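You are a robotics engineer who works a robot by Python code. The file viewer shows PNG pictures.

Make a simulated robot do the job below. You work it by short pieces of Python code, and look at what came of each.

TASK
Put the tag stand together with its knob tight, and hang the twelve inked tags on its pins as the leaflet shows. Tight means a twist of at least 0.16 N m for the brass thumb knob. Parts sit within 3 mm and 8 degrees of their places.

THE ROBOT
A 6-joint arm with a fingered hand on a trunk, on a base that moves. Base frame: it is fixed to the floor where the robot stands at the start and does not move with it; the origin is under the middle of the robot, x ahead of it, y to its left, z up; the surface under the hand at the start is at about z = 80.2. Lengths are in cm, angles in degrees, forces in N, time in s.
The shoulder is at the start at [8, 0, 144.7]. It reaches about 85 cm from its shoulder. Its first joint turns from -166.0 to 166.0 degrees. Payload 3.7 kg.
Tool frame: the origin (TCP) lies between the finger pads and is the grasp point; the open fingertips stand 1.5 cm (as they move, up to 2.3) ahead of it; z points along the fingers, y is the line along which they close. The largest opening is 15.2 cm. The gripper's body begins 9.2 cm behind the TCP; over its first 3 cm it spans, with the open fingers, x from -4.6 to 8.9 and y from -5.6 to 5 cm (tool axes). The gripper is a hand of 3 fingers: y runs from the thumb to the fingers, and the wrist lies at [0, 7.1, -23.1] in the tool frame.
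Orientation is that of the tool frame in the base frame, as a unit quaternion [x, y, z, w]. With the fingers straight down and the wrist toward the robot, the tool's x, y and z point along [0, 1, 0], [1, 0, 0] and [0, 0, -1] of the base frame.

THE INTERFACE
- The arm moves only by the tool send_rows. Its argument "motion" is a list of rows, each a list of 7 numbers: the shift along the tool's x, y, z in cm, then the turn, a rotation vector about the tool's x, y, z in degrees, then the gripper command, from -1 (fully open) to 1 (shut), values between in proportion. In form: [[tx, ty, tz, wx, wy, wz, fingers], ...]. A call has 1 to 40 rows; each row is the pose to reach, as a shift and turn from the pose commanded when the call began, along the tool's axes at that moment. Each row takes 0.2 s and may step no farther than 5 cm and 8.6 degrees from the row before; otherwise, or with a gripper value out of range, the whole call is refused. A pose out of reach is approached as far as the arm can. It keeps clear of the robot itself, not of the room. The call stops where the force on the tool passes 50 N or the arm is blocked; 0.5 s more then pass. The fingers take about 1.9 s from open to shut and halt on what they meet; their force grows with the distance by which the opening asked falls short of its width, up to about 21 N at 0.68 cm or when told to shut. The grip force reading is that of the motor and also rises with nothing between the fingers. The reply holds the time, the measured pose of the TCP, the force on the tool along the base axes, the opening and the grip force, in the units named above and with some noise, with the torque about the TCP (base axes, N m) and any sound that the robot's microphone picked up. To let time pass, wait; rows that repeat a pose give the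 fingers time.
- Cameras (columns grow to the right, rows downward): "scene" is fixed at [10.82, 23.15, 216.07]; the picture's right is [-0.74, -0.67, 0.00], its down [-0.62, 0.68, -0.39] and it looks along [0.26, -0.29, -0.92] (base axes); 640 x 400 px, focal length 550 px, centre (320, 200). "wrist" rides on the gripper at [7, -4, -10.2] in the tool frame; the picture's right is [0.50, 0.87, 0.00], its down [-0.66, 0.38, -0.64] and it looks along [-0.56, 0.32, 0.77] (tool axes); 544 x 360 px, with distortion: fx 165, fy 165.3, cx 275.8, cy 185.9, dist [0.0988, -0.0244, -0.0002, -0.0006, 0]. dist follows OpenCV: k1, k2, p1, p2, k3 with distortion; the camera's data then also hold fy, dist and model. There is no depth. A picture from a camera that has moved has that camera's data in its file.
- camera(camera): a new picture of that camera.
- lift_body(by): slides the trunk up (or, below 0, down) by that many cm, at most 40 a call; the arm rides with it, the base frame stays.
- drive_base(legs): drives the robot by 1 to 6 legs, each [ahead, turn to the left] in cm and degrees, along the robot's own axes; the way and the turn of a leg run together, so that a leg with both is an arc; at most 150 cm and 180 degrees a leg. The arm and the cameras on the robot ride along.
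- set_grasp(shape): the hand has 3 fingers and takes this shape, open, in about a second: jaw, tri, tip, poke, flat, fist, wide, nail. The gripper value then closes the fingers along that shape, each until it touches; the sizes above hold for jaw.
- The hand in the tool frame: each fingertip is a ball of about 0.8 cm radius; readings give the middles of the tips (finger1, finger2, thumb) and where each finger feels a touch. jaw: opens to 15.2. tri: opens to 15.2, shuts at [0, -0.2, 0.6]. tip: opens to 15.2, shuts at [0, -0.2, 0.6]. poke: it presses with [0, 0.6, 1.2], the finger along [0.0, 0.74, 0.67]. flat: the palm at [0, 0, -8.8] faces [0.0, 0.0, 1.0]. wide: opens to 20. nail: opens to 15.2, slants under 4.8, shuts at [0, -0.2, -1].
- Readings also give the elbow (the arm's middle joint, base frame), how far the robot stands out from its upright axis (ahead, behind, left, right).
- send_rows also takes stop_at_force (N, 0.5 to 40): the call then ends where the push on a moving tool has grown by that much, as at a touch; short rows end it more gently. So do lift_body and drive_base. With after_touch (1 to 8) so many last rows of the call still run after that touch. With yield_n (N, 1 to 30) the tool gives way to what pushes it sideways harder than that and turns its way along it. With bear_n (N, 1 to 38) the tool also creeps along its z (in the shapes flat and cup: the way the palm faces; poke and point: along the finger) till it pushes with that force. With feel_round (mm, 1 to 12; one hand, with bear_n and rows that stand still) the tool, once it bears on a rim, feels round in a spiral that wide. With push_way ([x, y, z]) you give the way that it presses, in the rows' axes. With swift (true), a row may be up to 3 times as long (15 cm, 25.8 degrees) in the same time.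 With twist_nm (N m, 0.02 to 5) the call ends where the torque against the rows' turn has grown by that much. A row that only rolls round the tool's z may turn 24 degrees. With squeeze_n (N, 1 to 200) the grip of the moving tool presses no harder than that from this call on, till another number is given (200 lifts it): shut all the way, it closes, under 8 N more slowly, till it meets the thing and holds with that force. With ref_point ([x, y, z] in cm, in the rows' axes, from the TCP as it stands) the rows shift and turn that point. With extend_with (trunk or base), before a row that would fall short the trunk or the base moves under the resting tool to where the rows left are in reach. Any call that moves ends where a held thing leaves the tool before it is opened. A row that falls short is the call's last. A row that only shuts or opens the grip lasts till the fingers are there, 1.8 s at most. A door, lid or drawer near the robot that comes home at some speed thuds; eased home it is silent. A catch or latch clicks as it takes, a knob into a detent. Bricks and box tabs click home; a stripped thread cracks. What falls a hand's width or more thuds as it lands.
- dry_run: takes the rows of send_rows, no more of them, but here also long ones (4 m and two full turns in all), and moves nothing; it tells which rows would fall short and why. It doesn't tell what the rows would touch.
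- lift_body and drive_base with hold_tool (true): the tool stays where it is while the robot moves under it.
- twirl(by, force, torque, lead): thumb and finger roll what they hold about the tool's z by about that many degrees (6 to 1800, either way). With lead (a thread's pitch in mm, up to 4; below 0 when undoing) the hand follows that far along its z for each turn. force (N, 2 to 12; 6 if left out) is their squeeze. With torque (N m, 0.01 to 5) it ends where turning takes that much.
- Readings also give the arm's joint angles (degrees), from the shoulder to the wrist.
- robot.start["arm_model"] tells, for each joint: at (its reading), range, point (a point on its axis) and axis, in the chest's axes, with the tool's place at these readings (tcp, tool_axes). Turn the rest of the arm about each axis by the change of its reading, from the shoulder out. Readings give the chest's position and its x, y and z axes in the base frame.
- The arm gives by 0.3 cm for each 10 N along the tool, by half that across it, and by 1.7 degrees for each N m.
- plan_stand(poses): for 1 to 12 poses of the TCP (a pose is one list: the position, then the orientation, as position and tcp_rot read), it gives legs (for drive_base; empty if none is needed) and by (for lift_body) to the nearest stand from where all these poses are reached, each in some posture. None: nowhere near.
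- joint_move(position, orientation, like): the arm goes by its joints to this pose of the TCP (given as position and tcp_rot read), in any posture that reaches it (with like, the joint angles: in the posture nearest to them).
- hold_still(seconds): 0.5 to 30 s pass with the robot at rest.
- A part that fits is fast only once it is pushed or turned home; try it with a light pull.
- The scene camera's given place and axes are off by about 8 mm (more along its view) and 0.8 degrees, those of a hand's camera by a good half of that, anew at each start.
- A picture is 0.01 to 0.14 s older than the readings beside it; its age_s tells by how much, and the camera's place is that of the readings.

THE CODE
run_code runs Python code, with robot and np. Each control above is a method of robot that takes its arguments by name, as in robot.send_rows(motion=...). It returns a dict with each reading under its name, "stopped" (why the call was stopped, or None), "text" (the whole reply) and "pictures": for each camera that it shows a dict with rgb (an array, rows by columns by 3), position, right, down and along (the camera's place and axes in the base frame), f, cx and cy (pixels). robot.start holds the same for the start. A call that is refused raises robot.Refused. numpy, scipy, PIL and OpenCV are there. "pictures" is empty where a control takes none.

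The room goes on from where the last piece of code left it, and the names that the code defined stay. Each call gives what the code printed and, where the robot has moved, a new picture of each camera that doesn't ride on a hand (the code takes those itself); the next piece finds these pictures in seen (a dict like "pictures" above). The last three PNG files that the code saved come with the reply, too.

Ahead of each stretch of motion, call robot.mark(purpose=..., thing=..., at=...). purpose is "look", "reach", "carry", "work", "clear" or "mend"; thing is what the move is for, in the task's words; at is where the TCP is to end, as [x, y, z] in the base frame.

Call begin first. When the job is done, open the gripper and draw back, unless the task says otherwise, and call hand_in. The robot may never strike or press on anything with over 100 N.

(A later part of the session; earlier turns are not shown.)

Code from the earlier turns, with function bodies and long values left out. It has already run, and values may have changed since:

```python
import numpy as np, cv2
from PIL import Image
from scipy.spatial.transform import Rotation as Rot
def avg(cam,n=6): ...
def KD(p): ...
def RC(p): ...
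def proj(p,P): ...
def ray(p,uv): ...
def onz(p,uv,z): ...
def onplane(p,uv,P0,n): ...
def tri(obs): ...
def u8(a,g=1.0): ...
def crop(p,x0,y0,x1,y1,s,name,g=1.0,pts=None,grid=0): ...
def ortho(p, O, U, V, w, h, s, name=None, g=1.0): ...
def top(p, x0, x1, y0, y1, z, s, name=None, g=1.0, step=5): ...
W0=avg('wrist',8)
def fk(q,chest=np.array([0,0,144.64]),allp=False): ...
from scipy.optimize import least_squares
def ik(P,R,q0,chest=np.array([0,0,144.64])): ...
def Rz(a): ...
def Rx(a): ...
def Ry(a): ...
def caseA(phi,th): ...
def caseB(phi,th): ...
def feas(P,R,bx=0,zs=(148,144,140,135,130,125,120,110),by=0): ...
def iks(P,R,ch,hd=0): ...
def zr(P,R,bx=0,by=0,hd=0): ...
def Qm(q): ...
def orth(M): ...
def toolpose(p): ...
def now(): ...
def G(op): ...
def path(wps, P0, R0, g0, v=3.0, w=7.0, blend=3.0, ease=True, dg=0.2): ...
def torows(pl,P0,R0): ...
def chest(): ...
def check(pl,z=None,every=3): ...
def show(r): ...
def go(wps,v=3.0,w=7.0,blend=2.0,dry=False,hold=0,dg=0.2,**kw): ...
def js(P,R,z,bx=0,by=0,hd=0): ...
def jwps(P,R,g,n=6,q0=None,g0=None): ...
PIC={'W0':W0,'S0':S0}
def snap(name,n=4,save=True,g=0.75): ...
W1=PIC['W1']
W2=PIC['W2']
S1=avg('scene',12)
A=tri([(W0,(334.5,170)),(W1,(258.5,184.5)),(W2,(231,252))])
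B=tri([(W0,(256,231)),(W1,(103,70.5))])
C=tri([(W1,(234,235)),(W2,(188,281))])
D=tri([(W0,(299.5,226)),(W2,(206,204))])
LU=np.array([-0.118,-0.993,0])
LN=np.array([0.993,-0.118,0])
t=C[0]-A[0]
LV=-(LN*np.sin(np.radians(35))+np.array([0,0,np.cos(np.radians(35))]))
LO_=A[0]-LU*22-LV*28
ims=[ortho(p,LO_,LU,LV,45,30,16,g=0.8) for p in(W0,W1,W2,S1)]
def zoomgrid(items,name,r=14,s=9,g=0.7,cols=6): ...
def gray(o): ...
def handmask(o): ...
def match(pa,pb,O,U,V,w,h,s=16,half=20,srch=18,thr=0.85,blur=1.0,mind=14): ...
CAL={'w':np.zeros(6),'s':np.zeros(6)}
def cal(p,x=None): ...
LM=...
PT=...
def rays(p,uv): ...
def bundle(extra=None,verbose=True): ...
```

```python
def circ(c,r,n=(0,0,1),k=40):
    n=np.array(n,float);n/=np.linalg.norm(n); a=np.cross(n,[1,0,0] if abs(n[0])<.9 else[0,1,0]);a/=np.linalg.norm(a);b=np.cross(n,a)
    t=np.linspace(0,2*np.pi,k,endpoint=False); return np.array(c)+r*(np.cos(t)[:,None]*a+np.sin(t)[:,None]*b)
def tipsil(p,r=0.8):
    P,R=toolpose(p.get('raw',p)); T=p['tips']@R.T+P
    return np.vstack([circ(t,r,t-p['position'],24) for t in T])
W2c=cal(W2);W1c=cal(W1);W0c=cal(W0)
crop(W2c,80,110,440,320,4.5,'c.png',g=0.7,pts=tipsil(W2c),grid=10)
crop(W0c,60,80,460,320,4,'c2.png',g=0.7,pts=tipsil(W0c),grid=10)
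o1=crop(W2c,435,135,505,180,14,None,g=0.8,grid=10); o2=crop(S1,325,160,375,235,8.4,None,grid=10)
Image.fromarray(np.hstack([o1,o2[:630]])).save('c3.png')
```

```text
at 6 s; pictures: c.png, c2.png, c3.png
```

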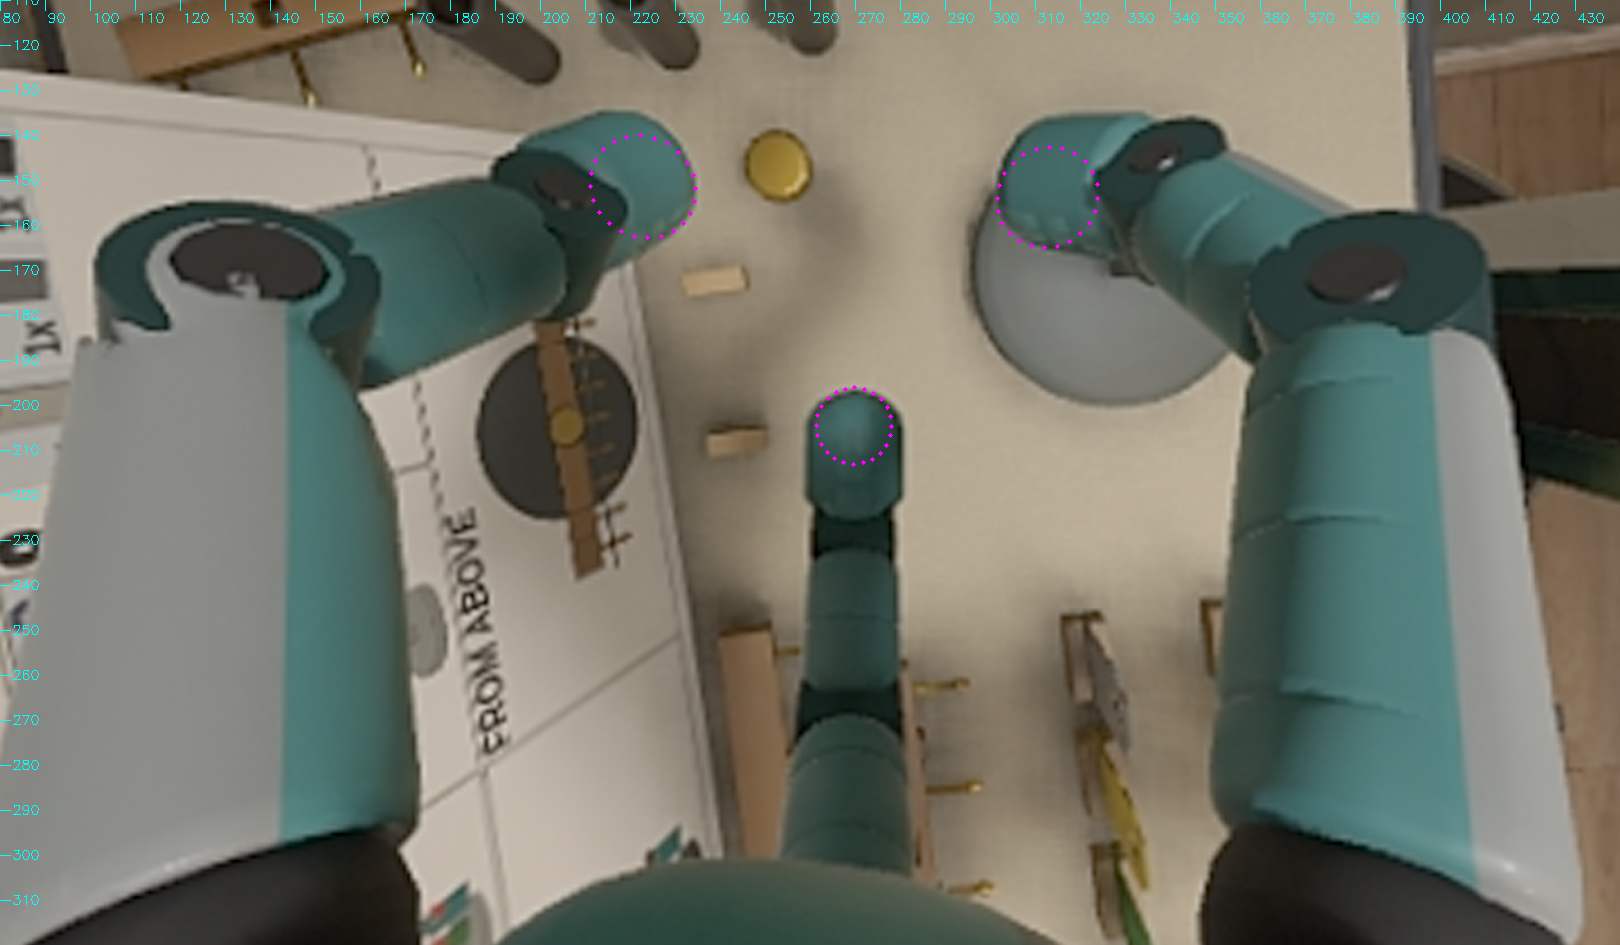

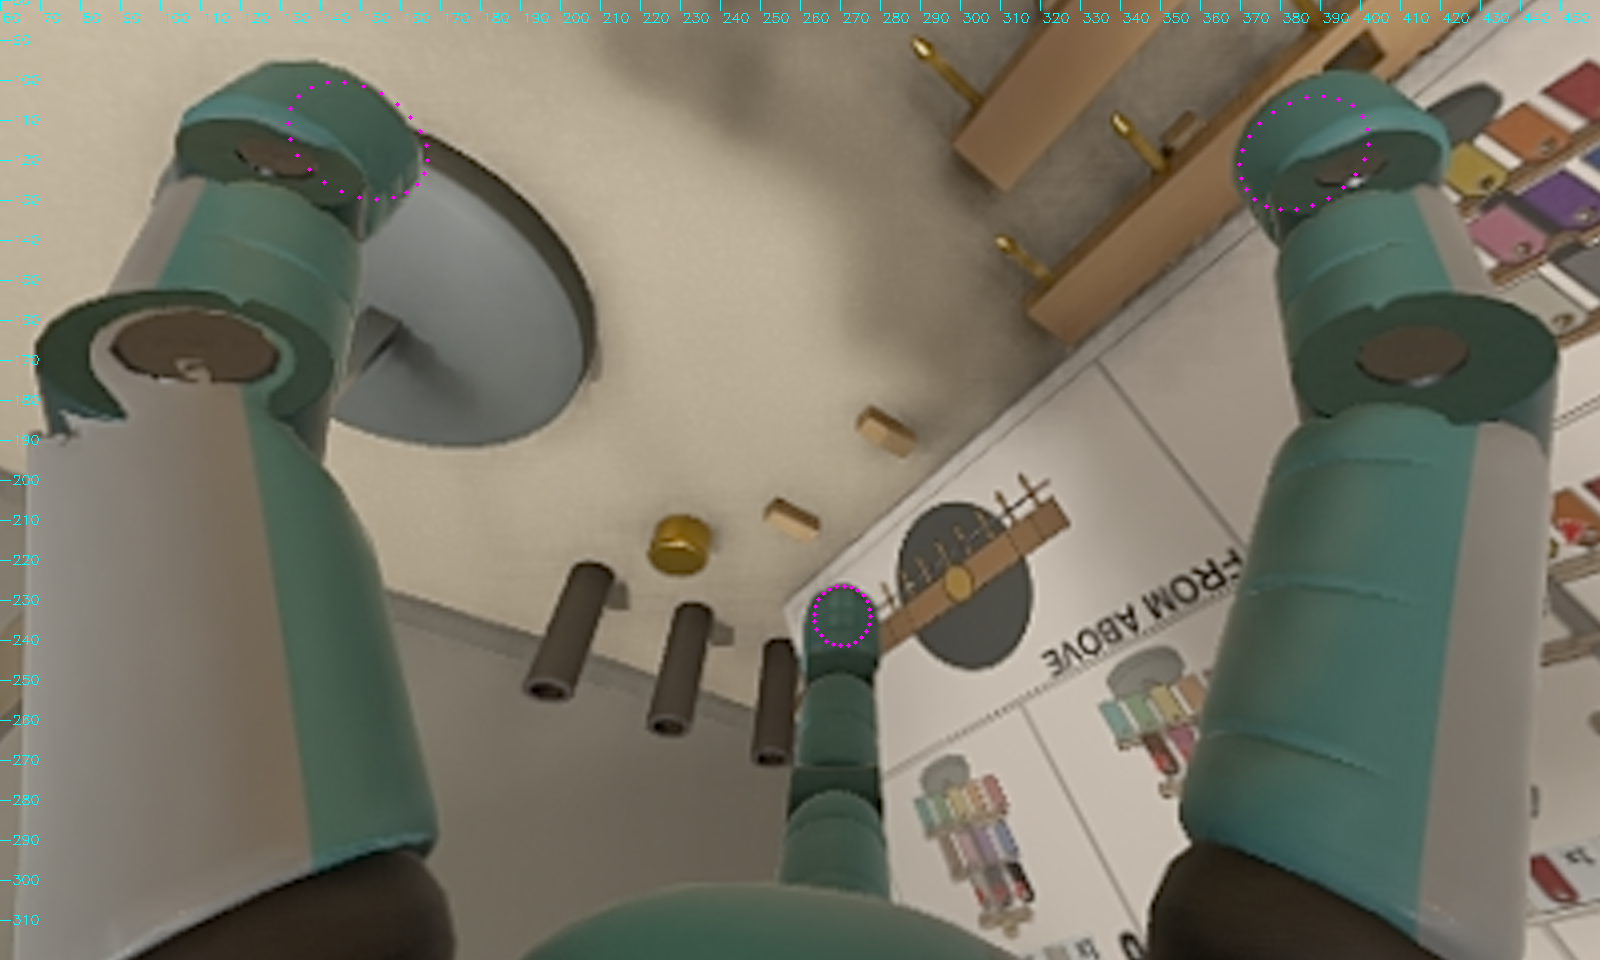

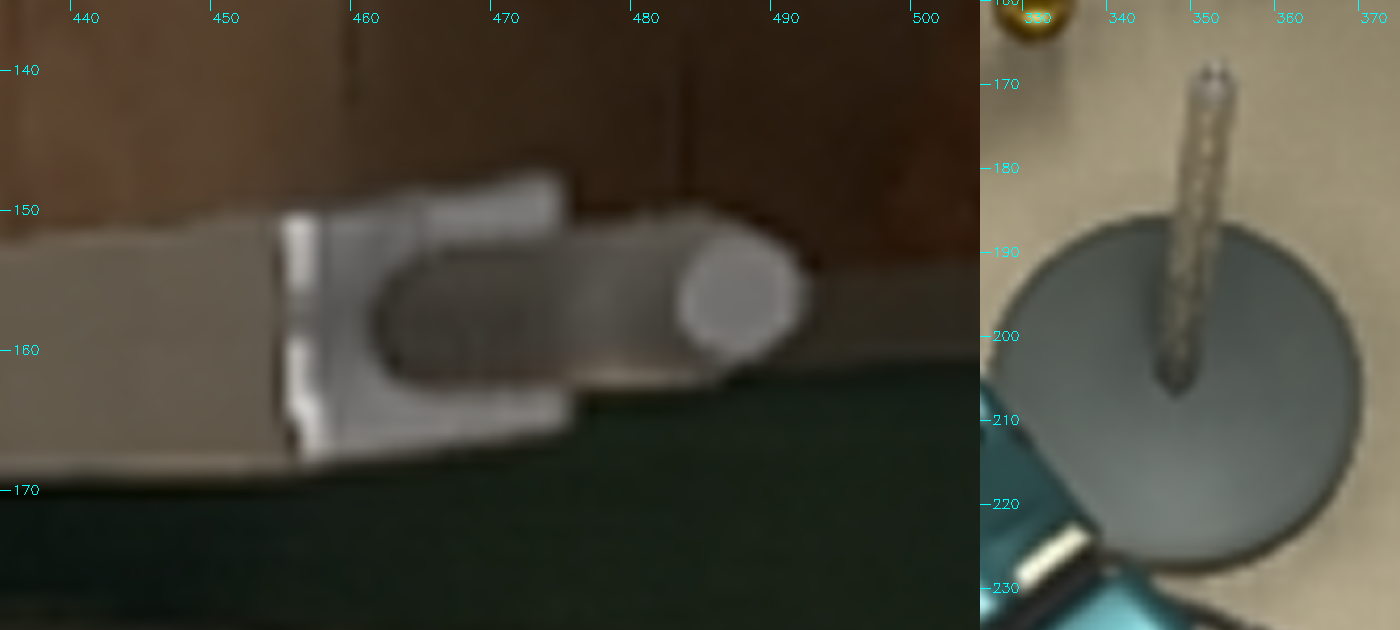

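```python
def totool(p,X):
    P,R=toolpose(p.get('raw',p)); return (np.array(X)-P)@R
u1=np.array([.866,.5,0]);n1=np.array([.5,-.866,0])
for p,uvs in[(W2c,[(381.5,170.3),(338.5,145)]),(W1c,[(399,169.5),(353,138)]),(W0c,[(409,168.3),(398,123)])]:
    P,R=toolpose(p['raw'])
    print('tip',p['tips'][0]@u1,[np.round([totool(p,onplane(p,uv,P+R@n1*0.95,R@n1))@u1,totool(p,onplane(p,uv,P+R@n1*0.95,R@n1))[2]],2) for uv in uvs])
# generic edge fitting
def samp(im,q): return cv2.remap(im,q[...,0].astype(np.float32),q[...,1].astype(np.float32),cv2.INTER_CUBIC)
def edges(p,X,T,rng=3.0,thr=4.0):
    q=proj(p,X); t=proj(p,X+T*0.01)-q; t/=np.linalg.norm(t,axis=1)[:,None]+1e-12; n=np.stack([-t[:,1],t[:,0]],1)
    s=np.arange(-rng-1,rng+1.01,0.25); im=p['rgb'].astype(np.float32)
    pr=sum(samp(im,q[:,None]+s[None,:,None]*n[:,None]+k*t[:,None]) for k in(-.6,0,.6))/3
    gm=np.linalg.norm(pr[:,4:]-pr[:,:-4],axis=2); ss=s[2:-2]
    wg=gm*np.exp(-0.5*(ss/(1.2*rng))**2); i=np.clip(wg[:,2:-2].argmax(1)+2,2,len(ss)-3); a=np.arange(len(q))
    for _ in range(2): i=np.clip(i+np.where(gm[a,i+1]>gm[a,i],1,np.where(gm[a,i-1]>gm[a,i],-1,0)),2,len(ss)-3)
    h=gm[a,i-2]-2*gm[a,i]+gm[a,i+2]; off=ss[i]+np.clip(-0.5*(gm[a,i+2]-gm[a,i-2])/np.minimum(h,-1e-6),-1,1)*0.5
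    ok=(gm[a,i]>thr)&(h<0)&(q[:,0]>2)&(q[:,0]<im.shape[1]-3)&(q[:,1]>2)&(q[:,1]<im.shape[0]-3)
    return q+off[:,None]*n,n,ok
def fit(model,x0,views,sig,rngs=(4,3,2,1.5),thr=5.0,mask=None,pr=True):
    # model(x,p)->(X,T) with fixed number of points; sig: prior sigma
    x0=np.array(x0,float); x=x0.copy(); sig=np.array(sig,float)
    for rg in rngs:
        E=[]
        for p in views:
            X,T=model(x,p); e,n,ok=edges(p,X,T,rg,thr)
            if mask is not None: ok&=mask(p,X)
            E.append((e,n,ok))
        def f(y): return np.concatenate([(((proj(p,model(y,p)[0])-e)*n).sum(1)[ok])/0.3 for p,(e,n,ok) in zip(views,E)])
        s=least_squares(lambda y:np.r_[np.sign(f(y))*np.sqrt(np.log1p(f(y)**2)),(y-x0)/sig],x,x_scale=sig); x=s.x
    r=f(x)*0.3
    if pr: print('fit',np.round(x,3),'n',[int(k[2].sum()) for k in E],'med',np.round(np.median(np.abs(r)),2),'inl',np.round((np.abs(r)<.5).mean(),2))
    return x
def seg(a,b,k=10,m=0.1):
    a=np.array(a,float);b=np.array(b,float);t=np.linspace(m,1-m,k)[:,None]; return a+(b-a)*t,np.tile((b-a)/np.linalg.norm(b-a),(k,1))
def ring(c,r,n=(0,0,1),k=40):
    X=circ(c,r,n,k); return X,np.cross(np.array(n,float)/np.linalg.norm(n),(X-np.array(c)))/r
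def cat(L): return np.vstack([a for a,b in L]),np.vstack([b for a,b in L])
def nothand(p,X):
    if 'hm' not in p:
        f=p['rgb']; m=((f[...,1]>f[...,0]*1.25+3)&(f[...,2]>f[...,0]*1.15)).astype(np.uint8)
        p['hm']=cv2.dilate(cv2.morphologyEx(m,cv2.MORPH_OPEN,np.ones((3,3))),np.ones((5,5)))
    q=np.round(proj(p,X)).astype(int); h,w=p['hm'].shape
    return p['hm'][np.clip(q[:,1],0,h-1),np.clip(q[:,0],0,w-1)]==0
S1c=cal(S1)
for z in(82.2,82.7): print(onz(W0c,(152,157),z),onz(W0c,(160,160.5),z),onz(S1c,(348.3,205.3),z))
print(tri([(W2c,(488,156.3)),(S1c,(353,168.8))]))
for z in(103.2,103.7,104.2): print(z,[np.round(onz(W2c,uv,z)[:2],2) for uv in[(455.5,150.5),(457,168),(476,165),(475,147.3),(488,156.3)]])
xf=fit(lambda x,p:ring(x[:3],x[3],k=80),[40.7,-22.9,82.6,6.2],[W0c,W2c,S1c],[1,1,.5,1],mask=nothand)
X=ring(xf[:3],xf[3],k=80)[0]
Image.fromarray(np.hstack([crop(W0c,110,100,220,210,5,None,pts=X),crop(W2c,280,120,390,230,5,None,pts=X),crop(S1c,320,175,375,230,10,None,pts=X)])).save('c.png')
```

```text
tip 3.66656 [array([ 6.13, -4.48]), array([ 5.28, -1.33])]
tip 4.597659999999999 [array([ 6.6 , -4.77]), array([ 6.09, -1.3 ])]
tip 8.42546 [array([ 6.87, -4.89]), array([ 8.02, -1.79])]
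[ 40.77552518 -23.10723596  82.2       ] [ 41.70695567 -23.17151644  82.2       ] [ 41.74836817 -22.80477478  82.2       ]
[ 40.97171697 -22.64192466  82.7       ] [ 41.88021527 -22.70462253  82.7       ] [ 41.63291386 -22.63301942  82.7       ]
(array([ 41.44069919, -22.40471026, 105.31696912]), [array([-0.9,  1.5]), array([ 0.3, -0.2])])
103.2 [array([ 40.61, -22.84]), array([ 40.7 , -21.77]), array([ 39.63, -21.67]), array([ 39.52, -22.73]), array([ 38.89, -22.01])]
103.7 [array([ 41.12, -22.91]), array([ 41.21, -21.89]), array([ 40.18, -21.8 ]), array([ 40.08, -22.81]), array([ 39.48, -22.12])]
104.2 [array([ 41.63, -22.98]), array([ 41.71, -22.01]), array([ 40.74, -21.92]), array([ 40.64, -22.88]), array([ 40.07, -22.23])]
fit [ 41.594 -22.509  82.82    5.913] n [55, 40, 65] med 0.19 inl 0.76
at 6 s; pictures: c.png
```

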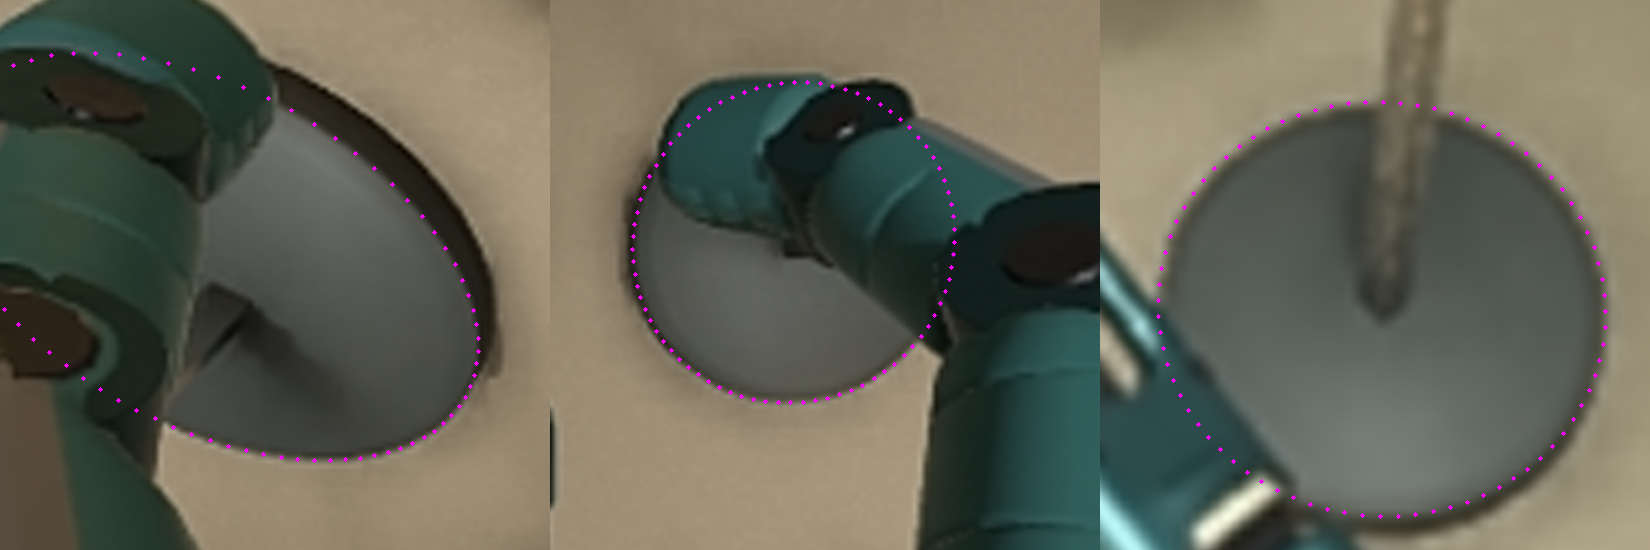

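```python
def cylsil(c,r,z0,z1,p,k=10,ax=(0,0,1)):
    ax=np.array(ax,float); c=np.array(c,float); v=p['position']-c; v=v-ax*(v@ax); d=np.linalg.norm(v); v/=d; w=np.cross(ax,v)
    a=np.arccos(min(r/d,1)); return cat([seg(c+r*(v*np.cos(a)+s*w*np.sin(a))+ax*z0,c+r*(v*np.cos(a)+s*w*np.sin(a))+ax*z1,k) for s in(1,-1)])
def arc(c,r,p,side=1,span=70,k=12,ax=(0,0,1)):
    ax=np.array(ax,float); v=p['position']-np.array(c); v=v-ax*(v@ax); v*=side/np.linalg.norm(v); w=np.cross(ax,v)
    t=np.radians(np.linspace(-span,span,k))[:,None]; return np.array(c)+r*(v*np.cos(t)+w*np.sin(t)),-v*np.sin(t)+w*np.cos(t)
def msl(x,p):
    c=x[:3]; return cat([cylsil(c,x[3],-x[5],0,p),arc(c,x[3],p,-1),ring(c,x[4],k=20),arc(c-[0,0,x[5]],x[3],p,1)])
SL=[fit(msl,[*c,87.3,1.15,.8,6.1],[W0c,W2c],[.3,.3,.3,.2,.2,.3],rngs=(2,1.5,1.2),thr=3) for c in[(51.43,-35.39),(57.19,-36.11),(62.88,-36.85)]]
crop(W2c,160,85,280,135,12,'c.png',g=0.7,pts=np.vstack([msl(x,W2c)[0] for x in SL]))
def pinch(r,which=120):
    d={0:np.array([0,1,0.]),120:np.array([.866,-.5,0]),-120:np.array([-.866,-.5,0])}[which]
    return d*r/2+np.array([0,0,.6])
RS=caseA(-92,46)@Rz(120)
rc=(SL[0][3]+0.8)/.866; print('rc',rc)
Pg=np.array([SL[0][0],SL[0][1],86.1])-RS@pinch(rc); print(Pg,[js(Pg,RS,z) for z in(142,140,138,136)])
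pl=go([(Pg+[0,3,12],RS,G(4.6)),(Pg+[0,0,7],None,None)],dry=True)
```

```text
fit [ 51.423 -35.27   87.447   1.061   0.73    6.122] n [64, 64] med 0.11 inl 0.87
fit [ 57.121 -36.005  87.436   1.052   0.74    6.101] n [64, 64] med 0.15 inl 0.93
fit [ 62.807 -36.729  87.457   1.051   0.727   6.099] n [64, 64] med 0.12 inl 0.89
rc 2.148729876260047
[ 51.46391368 -34.09264202  85.74397856] [' 40, -94, -33,-114', ' 50, -83, -33,-127', ' 57, -74, -34,-137', ' 64, -67, -36,-146']
0 [ 52.  -24.7 100.7] [[9, 22, 81, -56, -67, -153]] elbow [ 24.  -3. 114.]
3 [ 51.5 -31.1  97.1] [[17, 18, 74, -61, -44, -154], [17, 18, 74, 119, 44, 26]] elbow [ 21.  -4. 113.]
6 [ 51.5 -34.1  92.7] [[21, 21, 59, -73, -35, -139], [21, 21, 59, 107, 35, 41]] elbow [ 23.  -6. 114.]
7 every row is in reach
fingertips at the last pose, as now bent (base frame): [[48.2, -35.6, 93.7], [51.5, -31.9, 89.7], [54.8, -35.9, 93.8]]
at 6 s; pictures: scene, c.png
```

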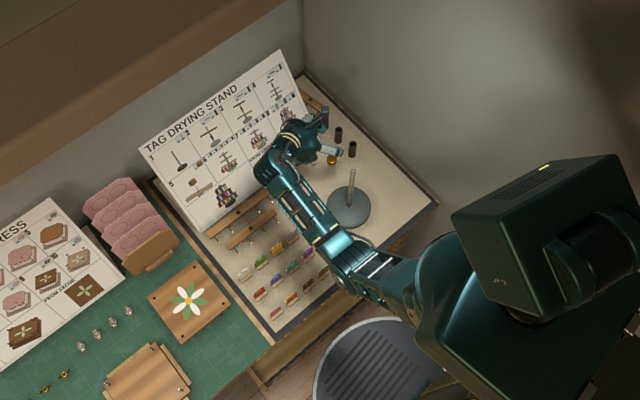

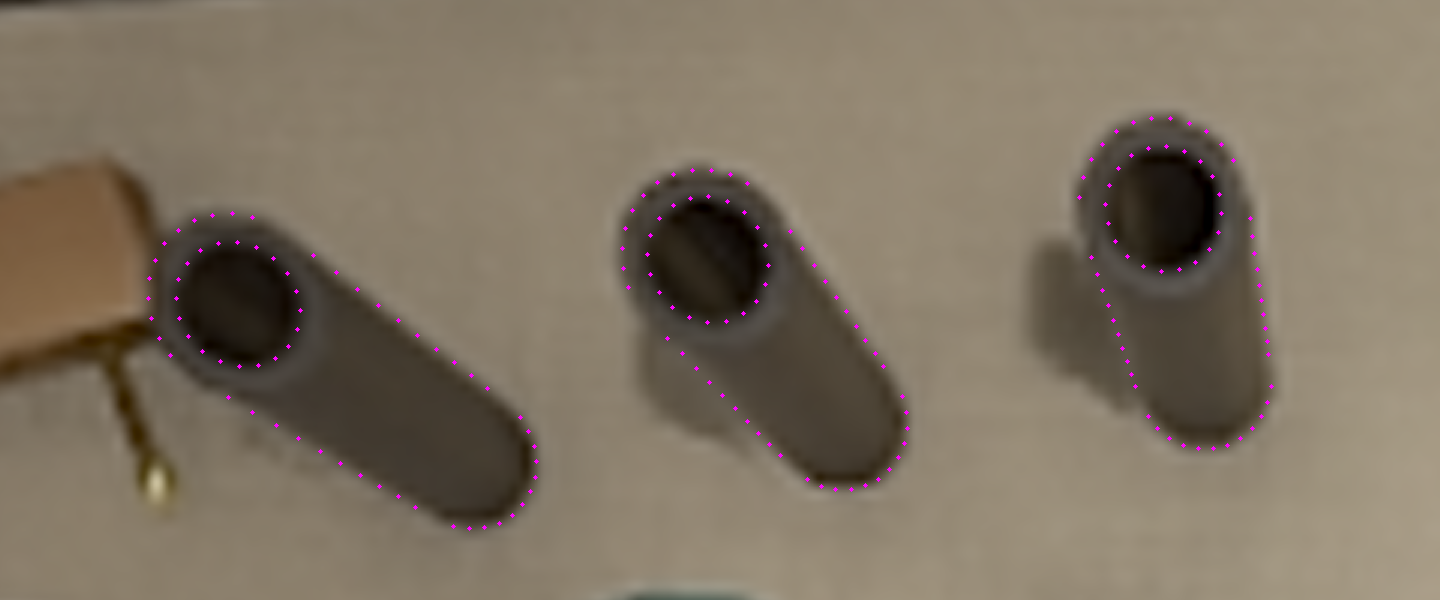

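```python
go([(Pg+[0,3,12],RS,G(4.6)),(Pg+[0,0,7],None,None)],hold=1); W3=cal(snap('W3'))
```

```text
stopped None | P [ 51.49 -33.92  92.71] z [-0.026 -0.718 -0.696] F [-0.6, -0.5, -0.2] M [0.01, -0.03, -0.01] op 4.44 gf 0.1 q [21.1, 21.1, 0.0, 59.4, -72.6, -35.1, -139.7] chest [-0.02, -0.06, 144.64]
   fingertips: [[2.59, 1.46, 0.63], [-2.63, 1.52, 0.59], [-0.01, -3.03, 0.61]] | joints allow a turn about the tool's z of: [50.0, -10.0]
at 8 s; pictures: scene, W3.png
```

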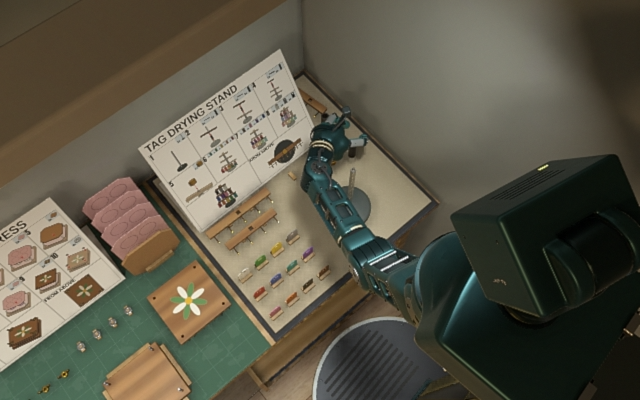

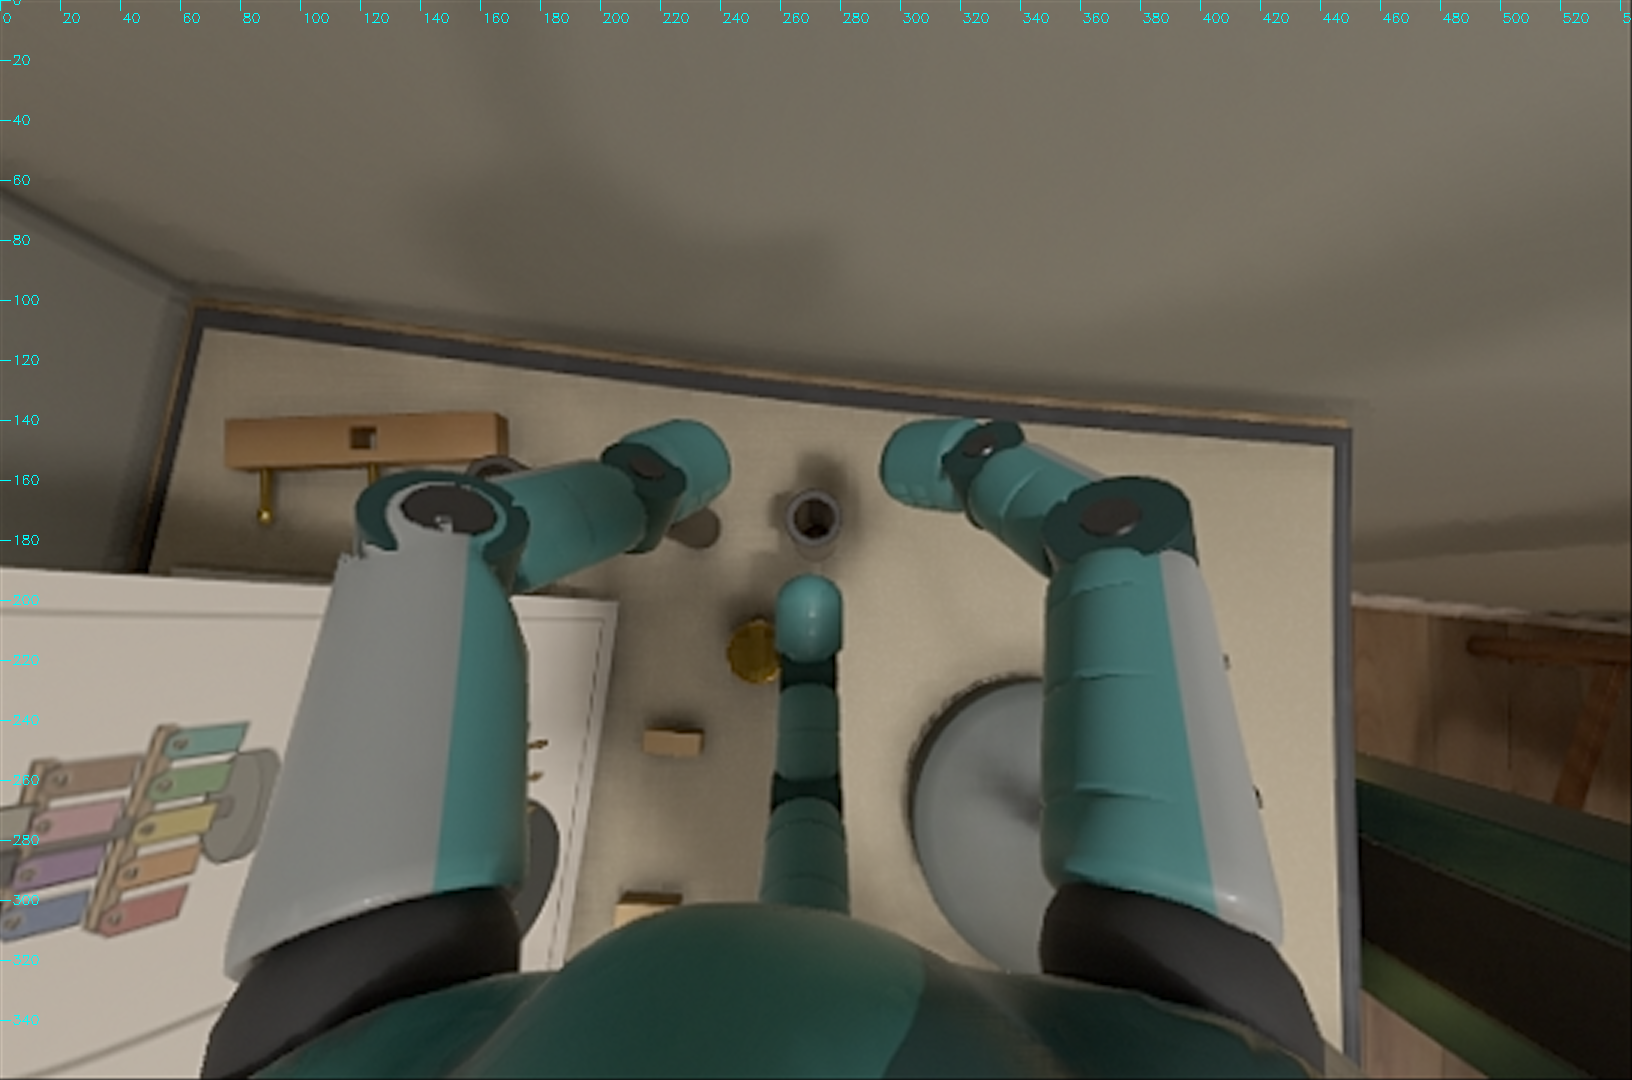

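```python
X={k:tri([(cal(PIC[v]),uv) for v,uv in PT[k].items()])[0] for k in PT}
mat2=onz(S1c,(303.5,74.5),81.3)
zoomgrid([(W3,proj(W3,X[k]),k) for k in('s1','b2','h3','mat','knob')]+[(W3,(68,109),'m2'),(W2,(87,91.3),'m2'),(S1,(303.5,74.5),'m2')],'z.png',r=14,s=12,cols=4)
LN_=Rz(-6.63)@np.array([1,0,0.]); LU=Rz(-6.63)@np.array([0,-1,0.]); LV=-(LN_*.5+np.array([0,0,.866])); LO_=np.array([62.74,-12.3,81.2])-LU*22-LV*29
for a,b in[('W3','W0'),('W3','W1'),('W3','S1')]:
    m=match(cal(PIC[a]),cal(PIC[b]),LO_,LU,LV,45,30,blur=2.0 if b=='S1' else 1.2,srch=8); print(a,b,len(m)); LM+=[(a,b,u,v) for u,v in m]
```

```text
W3 W0 12
W3 W1 3
W3 S1 0
at 8 s; pictures: z.png
```

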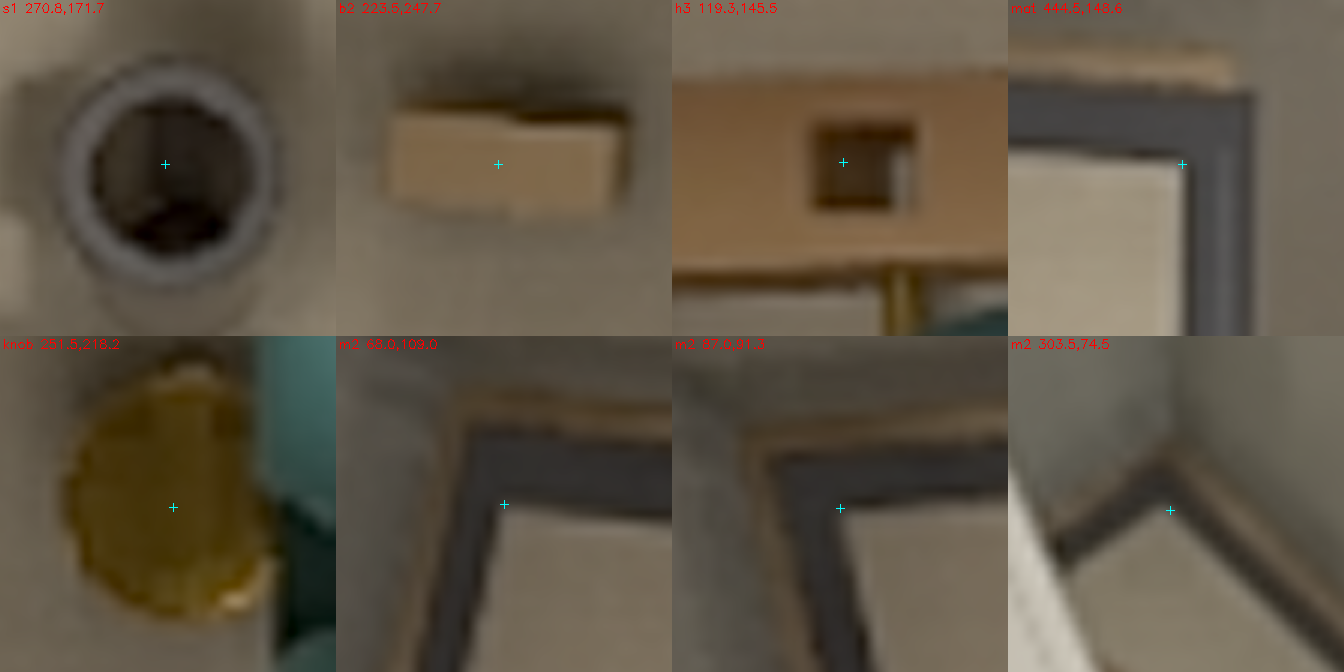

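```python
PT['s1']['W3']=(271.2,172.7); PT['b2']['W3']=(223.8,247.9); PT['h3']['W3']=(120.9,145.9); PT['mat']['W3']=(444.8,148.9)
PT['m2']={'W3':(67.9,109.2),'W2':(87.1,91.5),'S1':(303.5,74.5)}
s=bundle()
W0c,W1c,W2c,W3,S1c=[cal(PIC[k]) for k in('W0','W1','W2','W3','S1')]
SL=[fit(msl,x,[W0c,W2c],[.3,.3,.3,.2,.2,.3],rngs=(2,1.5,1.2),thr=3) for x in SL]
x=fit(lambda x,p:cat([ring([x[0],x[1],SL[0][2]],x[2],k=30),ring([x[0],x[1],SL[0][2]],x[3],k=30)]),[*SL[0][:2],1.06,.74],[W3],[.3,.3,.1,.1],rngs=(1.5,1.2,1),thr=3)
```

```text
[ 2.4000e-01  1.0000e-02  1.8000e-02 -3.2200e-01  8.5400e-01 -4.1900e-01
  3.9900e-01 -1.1500e-01 -2.3370e+00 -2.4200e-01  2.1000e-02  6.6000e-02
 -6.8070e+00  3.0064e+01  6.2967e+01] 
sd [0.025 0.036 0.016 0.039 0.046 0.034 0.444 0.386 0.24  0.151 0.173 0.056
 0.077 0.101 0.049]
W0W1 0.13
W0W2 0.17
W1W2 0.14
W0S1 0.07
W1S1 0.12
W2S1 0.08
W3W0 0.26
W3W1 0.22
knob ([54.19, -30.12, 82.75], [[-0.2, -0.1], [-0.2, 0.1]])
s1 ([51.4, -35.5, 87.15], [[0.1, 0.1], [0.4, 0.6], [-0.3, -0.1], [0.1, -0.6]])
s2 ([57.21, -36.33, 87.09], [[0.3, 0.1], [0.3, 0.0], [0.1, -0.3]])
s3 ([62.95, -37.09, 87.06], [[0.2, 0.1], [0.1, -0.1]])
b1 ([58.99, -19.39, 81.9], [[0.1, 0.0], [-0.0, 0.2], [0.4, -0.5]])
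b2 ([58.05, -26.22, 81.96], [[0.1, 0.0], [-0.2, 0.4], [0.4, 0.3], [0.4, -0.2]])
h4 ([56.28, -0.62, 82.73], [[-0.0, -0.1], [-0.1, 0.1], [0.1, -0.0]])
h5 ([61.94, -1.53, 82.78], [[0.0, -0.0], [-0.0, -0.1]])
h3 ([71.79, -40.47, 81.91], [[0.0, -0.4], [0.2, 0.3], [-0.3, 0.1], [-0.4, -0.2]])
mat ([26.16, -39.25, 80.97], [[-0.1, 0.1], [0.4, 0.5], [0.1, -0.1], [-0.3, -0.2]])
m2 ([79.56, -46.12, 80.97], [[-0.1, -0.6], [0.2, 0.1], [-0.3, 0.1]])
fit [ 51.393 -35.498  87.199   1.063   0.734   6.192] n [64, 64] med 0.14 inl 0.87
fit [ 57.145 -36.236  87.189   1.057   0.743   6.16 ] n [64, 64] med 0.17 inl 0.93
fit [ 62.878 -36.96   87.225   1.06    0.732   6.155] n [64, 64] med 0.12 inl 0.89
fit [ 51.4   -35.432   1.004   0.772] n [60] med 0.1 inl 0.9
at 8 s; pictures: none, as the robot has not moved
```

```python
Pg=np.array([51.40,-35.45,85.95])-RS@pinch(2.15)
robot.mark(purpose='reach',thing='first sleeve',at=Pg.tolist())
show(robot.lift_body(by=-4))
go([(Pg,RS,None)],v=1.2,hold=1); W4=cal(snap('W4',save=False))
print(Pg)
x=fit(lambda x,p:cat([ring([x[0],x[1],x[2]],1.03,k=30),ring([x[0],x[1],x[2]],.755,k=30)]),[51.4,-35.45,87.15],[W4],[.3,.3,.05],rngs=(2,1.2,1),thr=3)
crop(W4,190,100,350,240,8,'c.png',g=0.7,pts=np.vstack([tipsil(W4),circ(x,1.03)]),grid=10)
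```

```text
stopped None | P [ 51.51 -34.02  88.7 ] z [-0.027 -0.719 -0.695] F [-0.1, -0.8, 0.4] M [-0.01, 0.04, -0.01] op 4.44 gf 0.2 q [21.2, 21.3, 0.0, 58.8, -73.4, -34.9, -138.8] chest [-0.11, 0.0, 140.76]
   fingertips: [[2.59, 1.46, 0.63], [-2.63, 1.52, 0.59], [-0.01, -3.03, 0.61]]
stopped None | P [ 51.34 -34.33  85.53] z [-0.022 -0.716 -0.698] F [-0.3, -0.6, -0.2] M [0.01, -0.01, -0.01] op 4.44 gf 0.0 q [21.8, 24.3, 0.0, 46.3, -87.3, -32.6, -121.8] chest [-0.1, -0.01, 140.76]
   fingertips: [[2.59, 1.46, 0.63], [-2.63, 1.52, 0.59], [-0.01, -3.03, 0.61]] | joints allow a turn about the tool's z of: [30.0, -10.0]
[ 51.44111001 -34.27237214  85.59352175]
fit [ 51.399 -35.483  87.272] n [60] med 0.2 inl 0.8
at 10 s; pictures: scene, c.png
```

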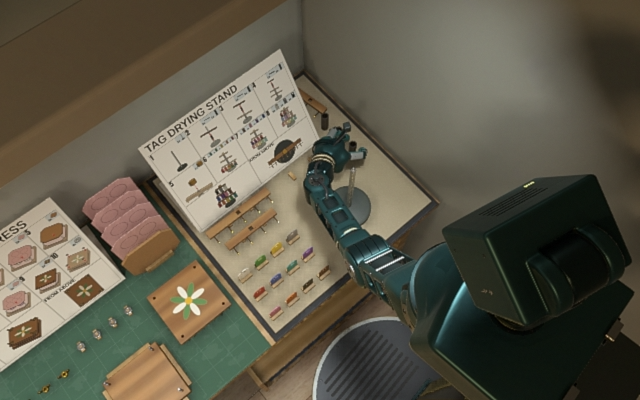

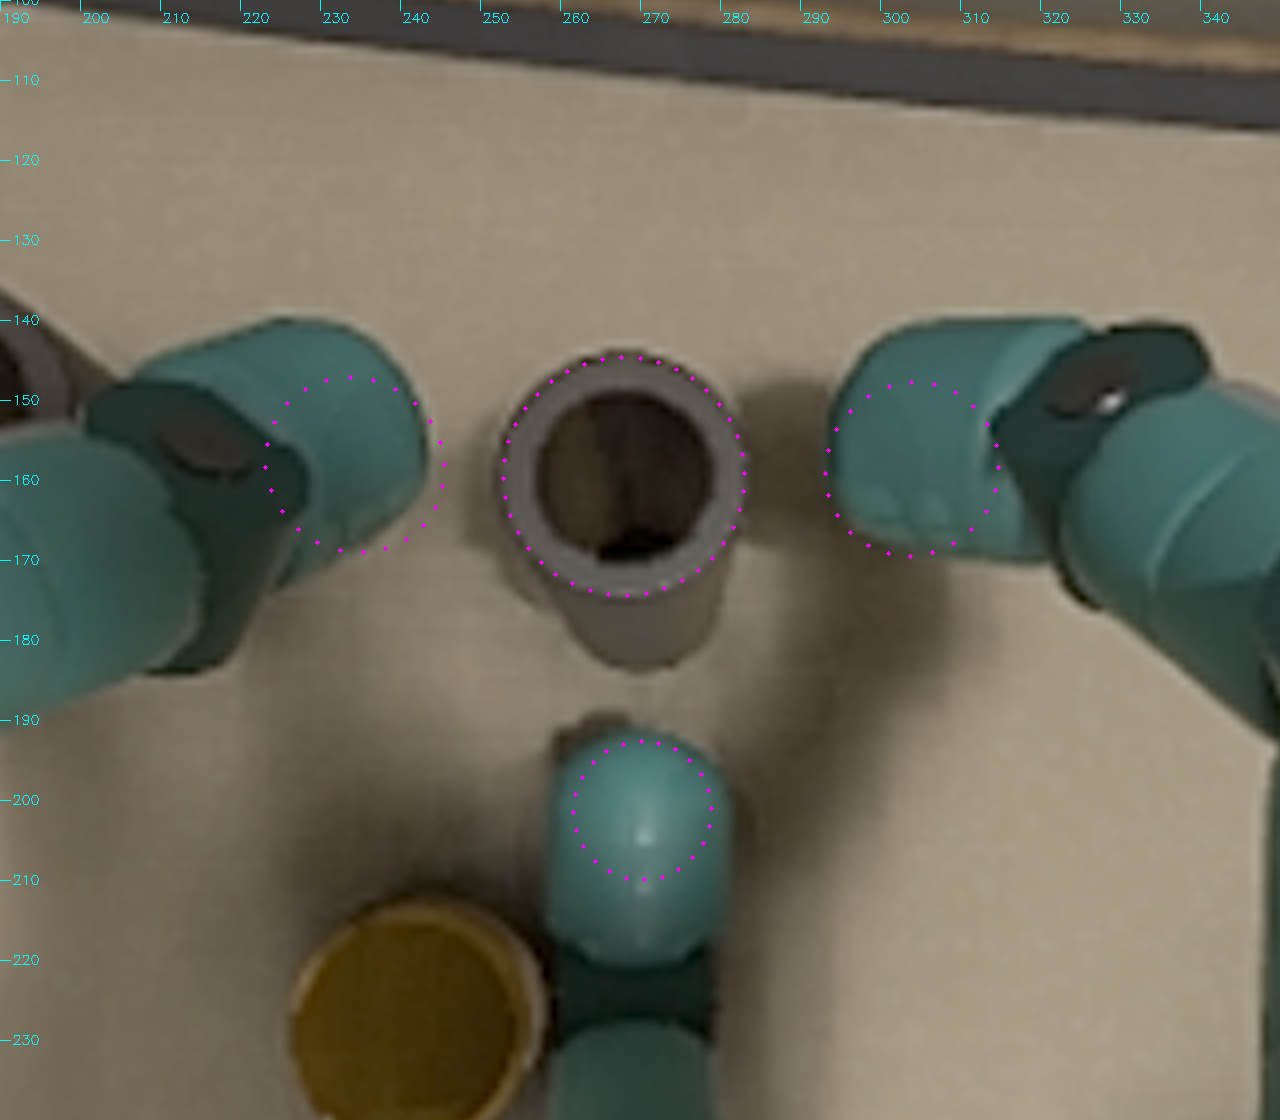

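```python
go([(None,None,G(2.25))],blend=0,dg=0.12,hold=2); W5=cal(snap('W5',save=False))
crop(W5,190,100,350,240,8,'c.png',g=0.7,pts=np.vstack([tipsil(W5),circ(x,1.03)]),grid=10)
```

```text
stopped None | P [ 51.41 -34.03  85.57] z [-0.023 -0.713 -0.701] F [-0.6, 3.8, 1.2] M [0.17, 0.06, -0.01] op 2.97 gf 20.9 q [21.7, 24.2, 0.0, 46.7, -86.4, -32.6, -122.6] chest [-0.04, 0.01, 140.86]
   mean force: [-0.48, 1.59, 0.79] | fingertips: [[1.39, 0.81, 0.3], [-0.81, 0.59, 0.0], [-0.1, -1.92, 0.39]] | touch: [[1.02, 0.38, 0.34], [-0.59, 0.27, 0.87], [0.26, -1.58, 0.37]] | joints allow a turn about the tool's z of: [30.0, -10.0]
at 13 s; pictures: scene, c.png
```

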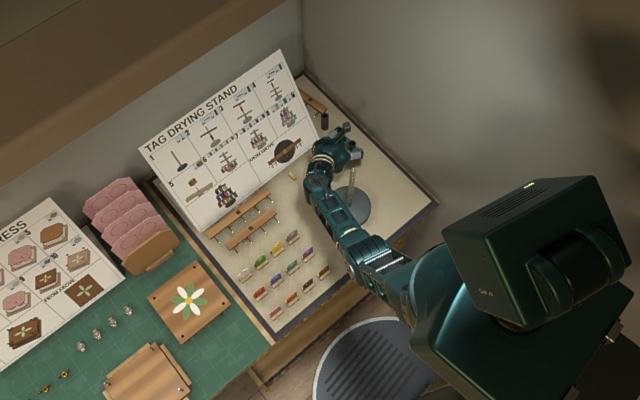

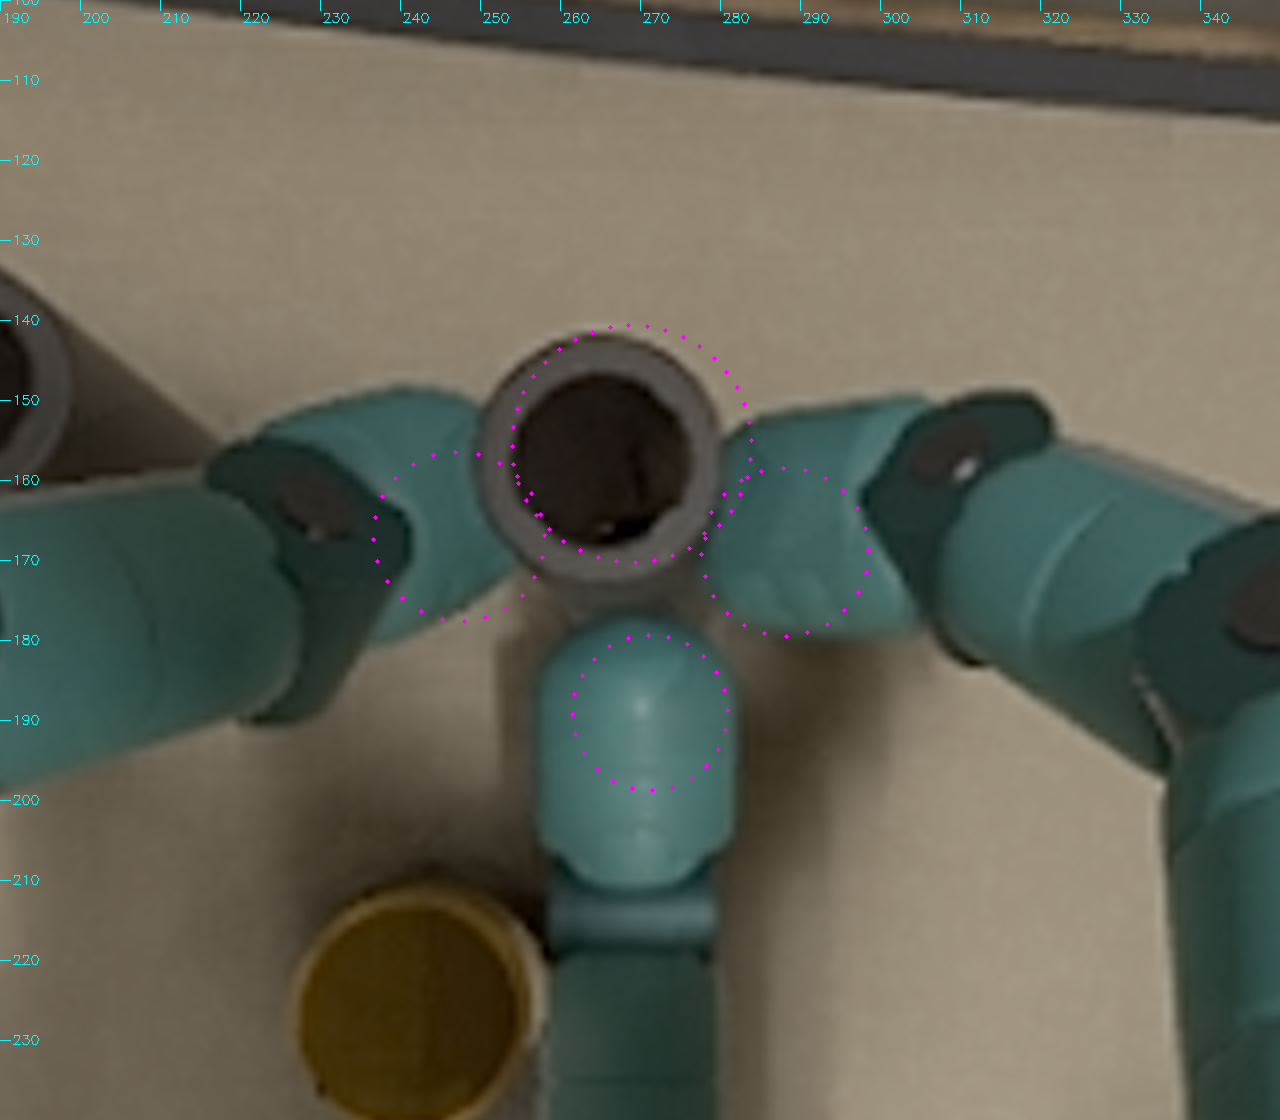

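```python
robot.mark(purpose='mend',thing='first sleeve',at=Pg.tolist())
go([(None,None,None)],blend=0,hold=2,squeeze_n=4); W5=cal(snap('W5',save=False))
crop(W5,190,100,350,240,8,'c.png',g=0.7,pts=np.vstack([tipsil(W5),circ(x,1.03)]),grid=10)
```

```text
stopped None | P [ 51.33 -34.19  85.7 ] z [-0.022 -0.716 -0.698] F [1.1, 0.2, 1.0] M [-0.04, -0.02, -0.03] op 3.09 gf 4.5 q [21.7, 24.3, 0.0, 46.4, -87.1, -32.6, -122.0] chest [0.1, 0.13, 140.88]
   mean force: [-0.47, 1.37, 1.05] | fingertips: [[1.57, 0.88, 0.4], [-1.34, 0.79, 0.3], [-0.02, -2.02, 0.4]] | touch: [[1.22, 0.42, 0.32], -, [0.33, -1.5, 0.54]] | joints allow a turn about the tool's z of: [30.0, -10.0]
at 14 s; pictures: scene, c.png
```

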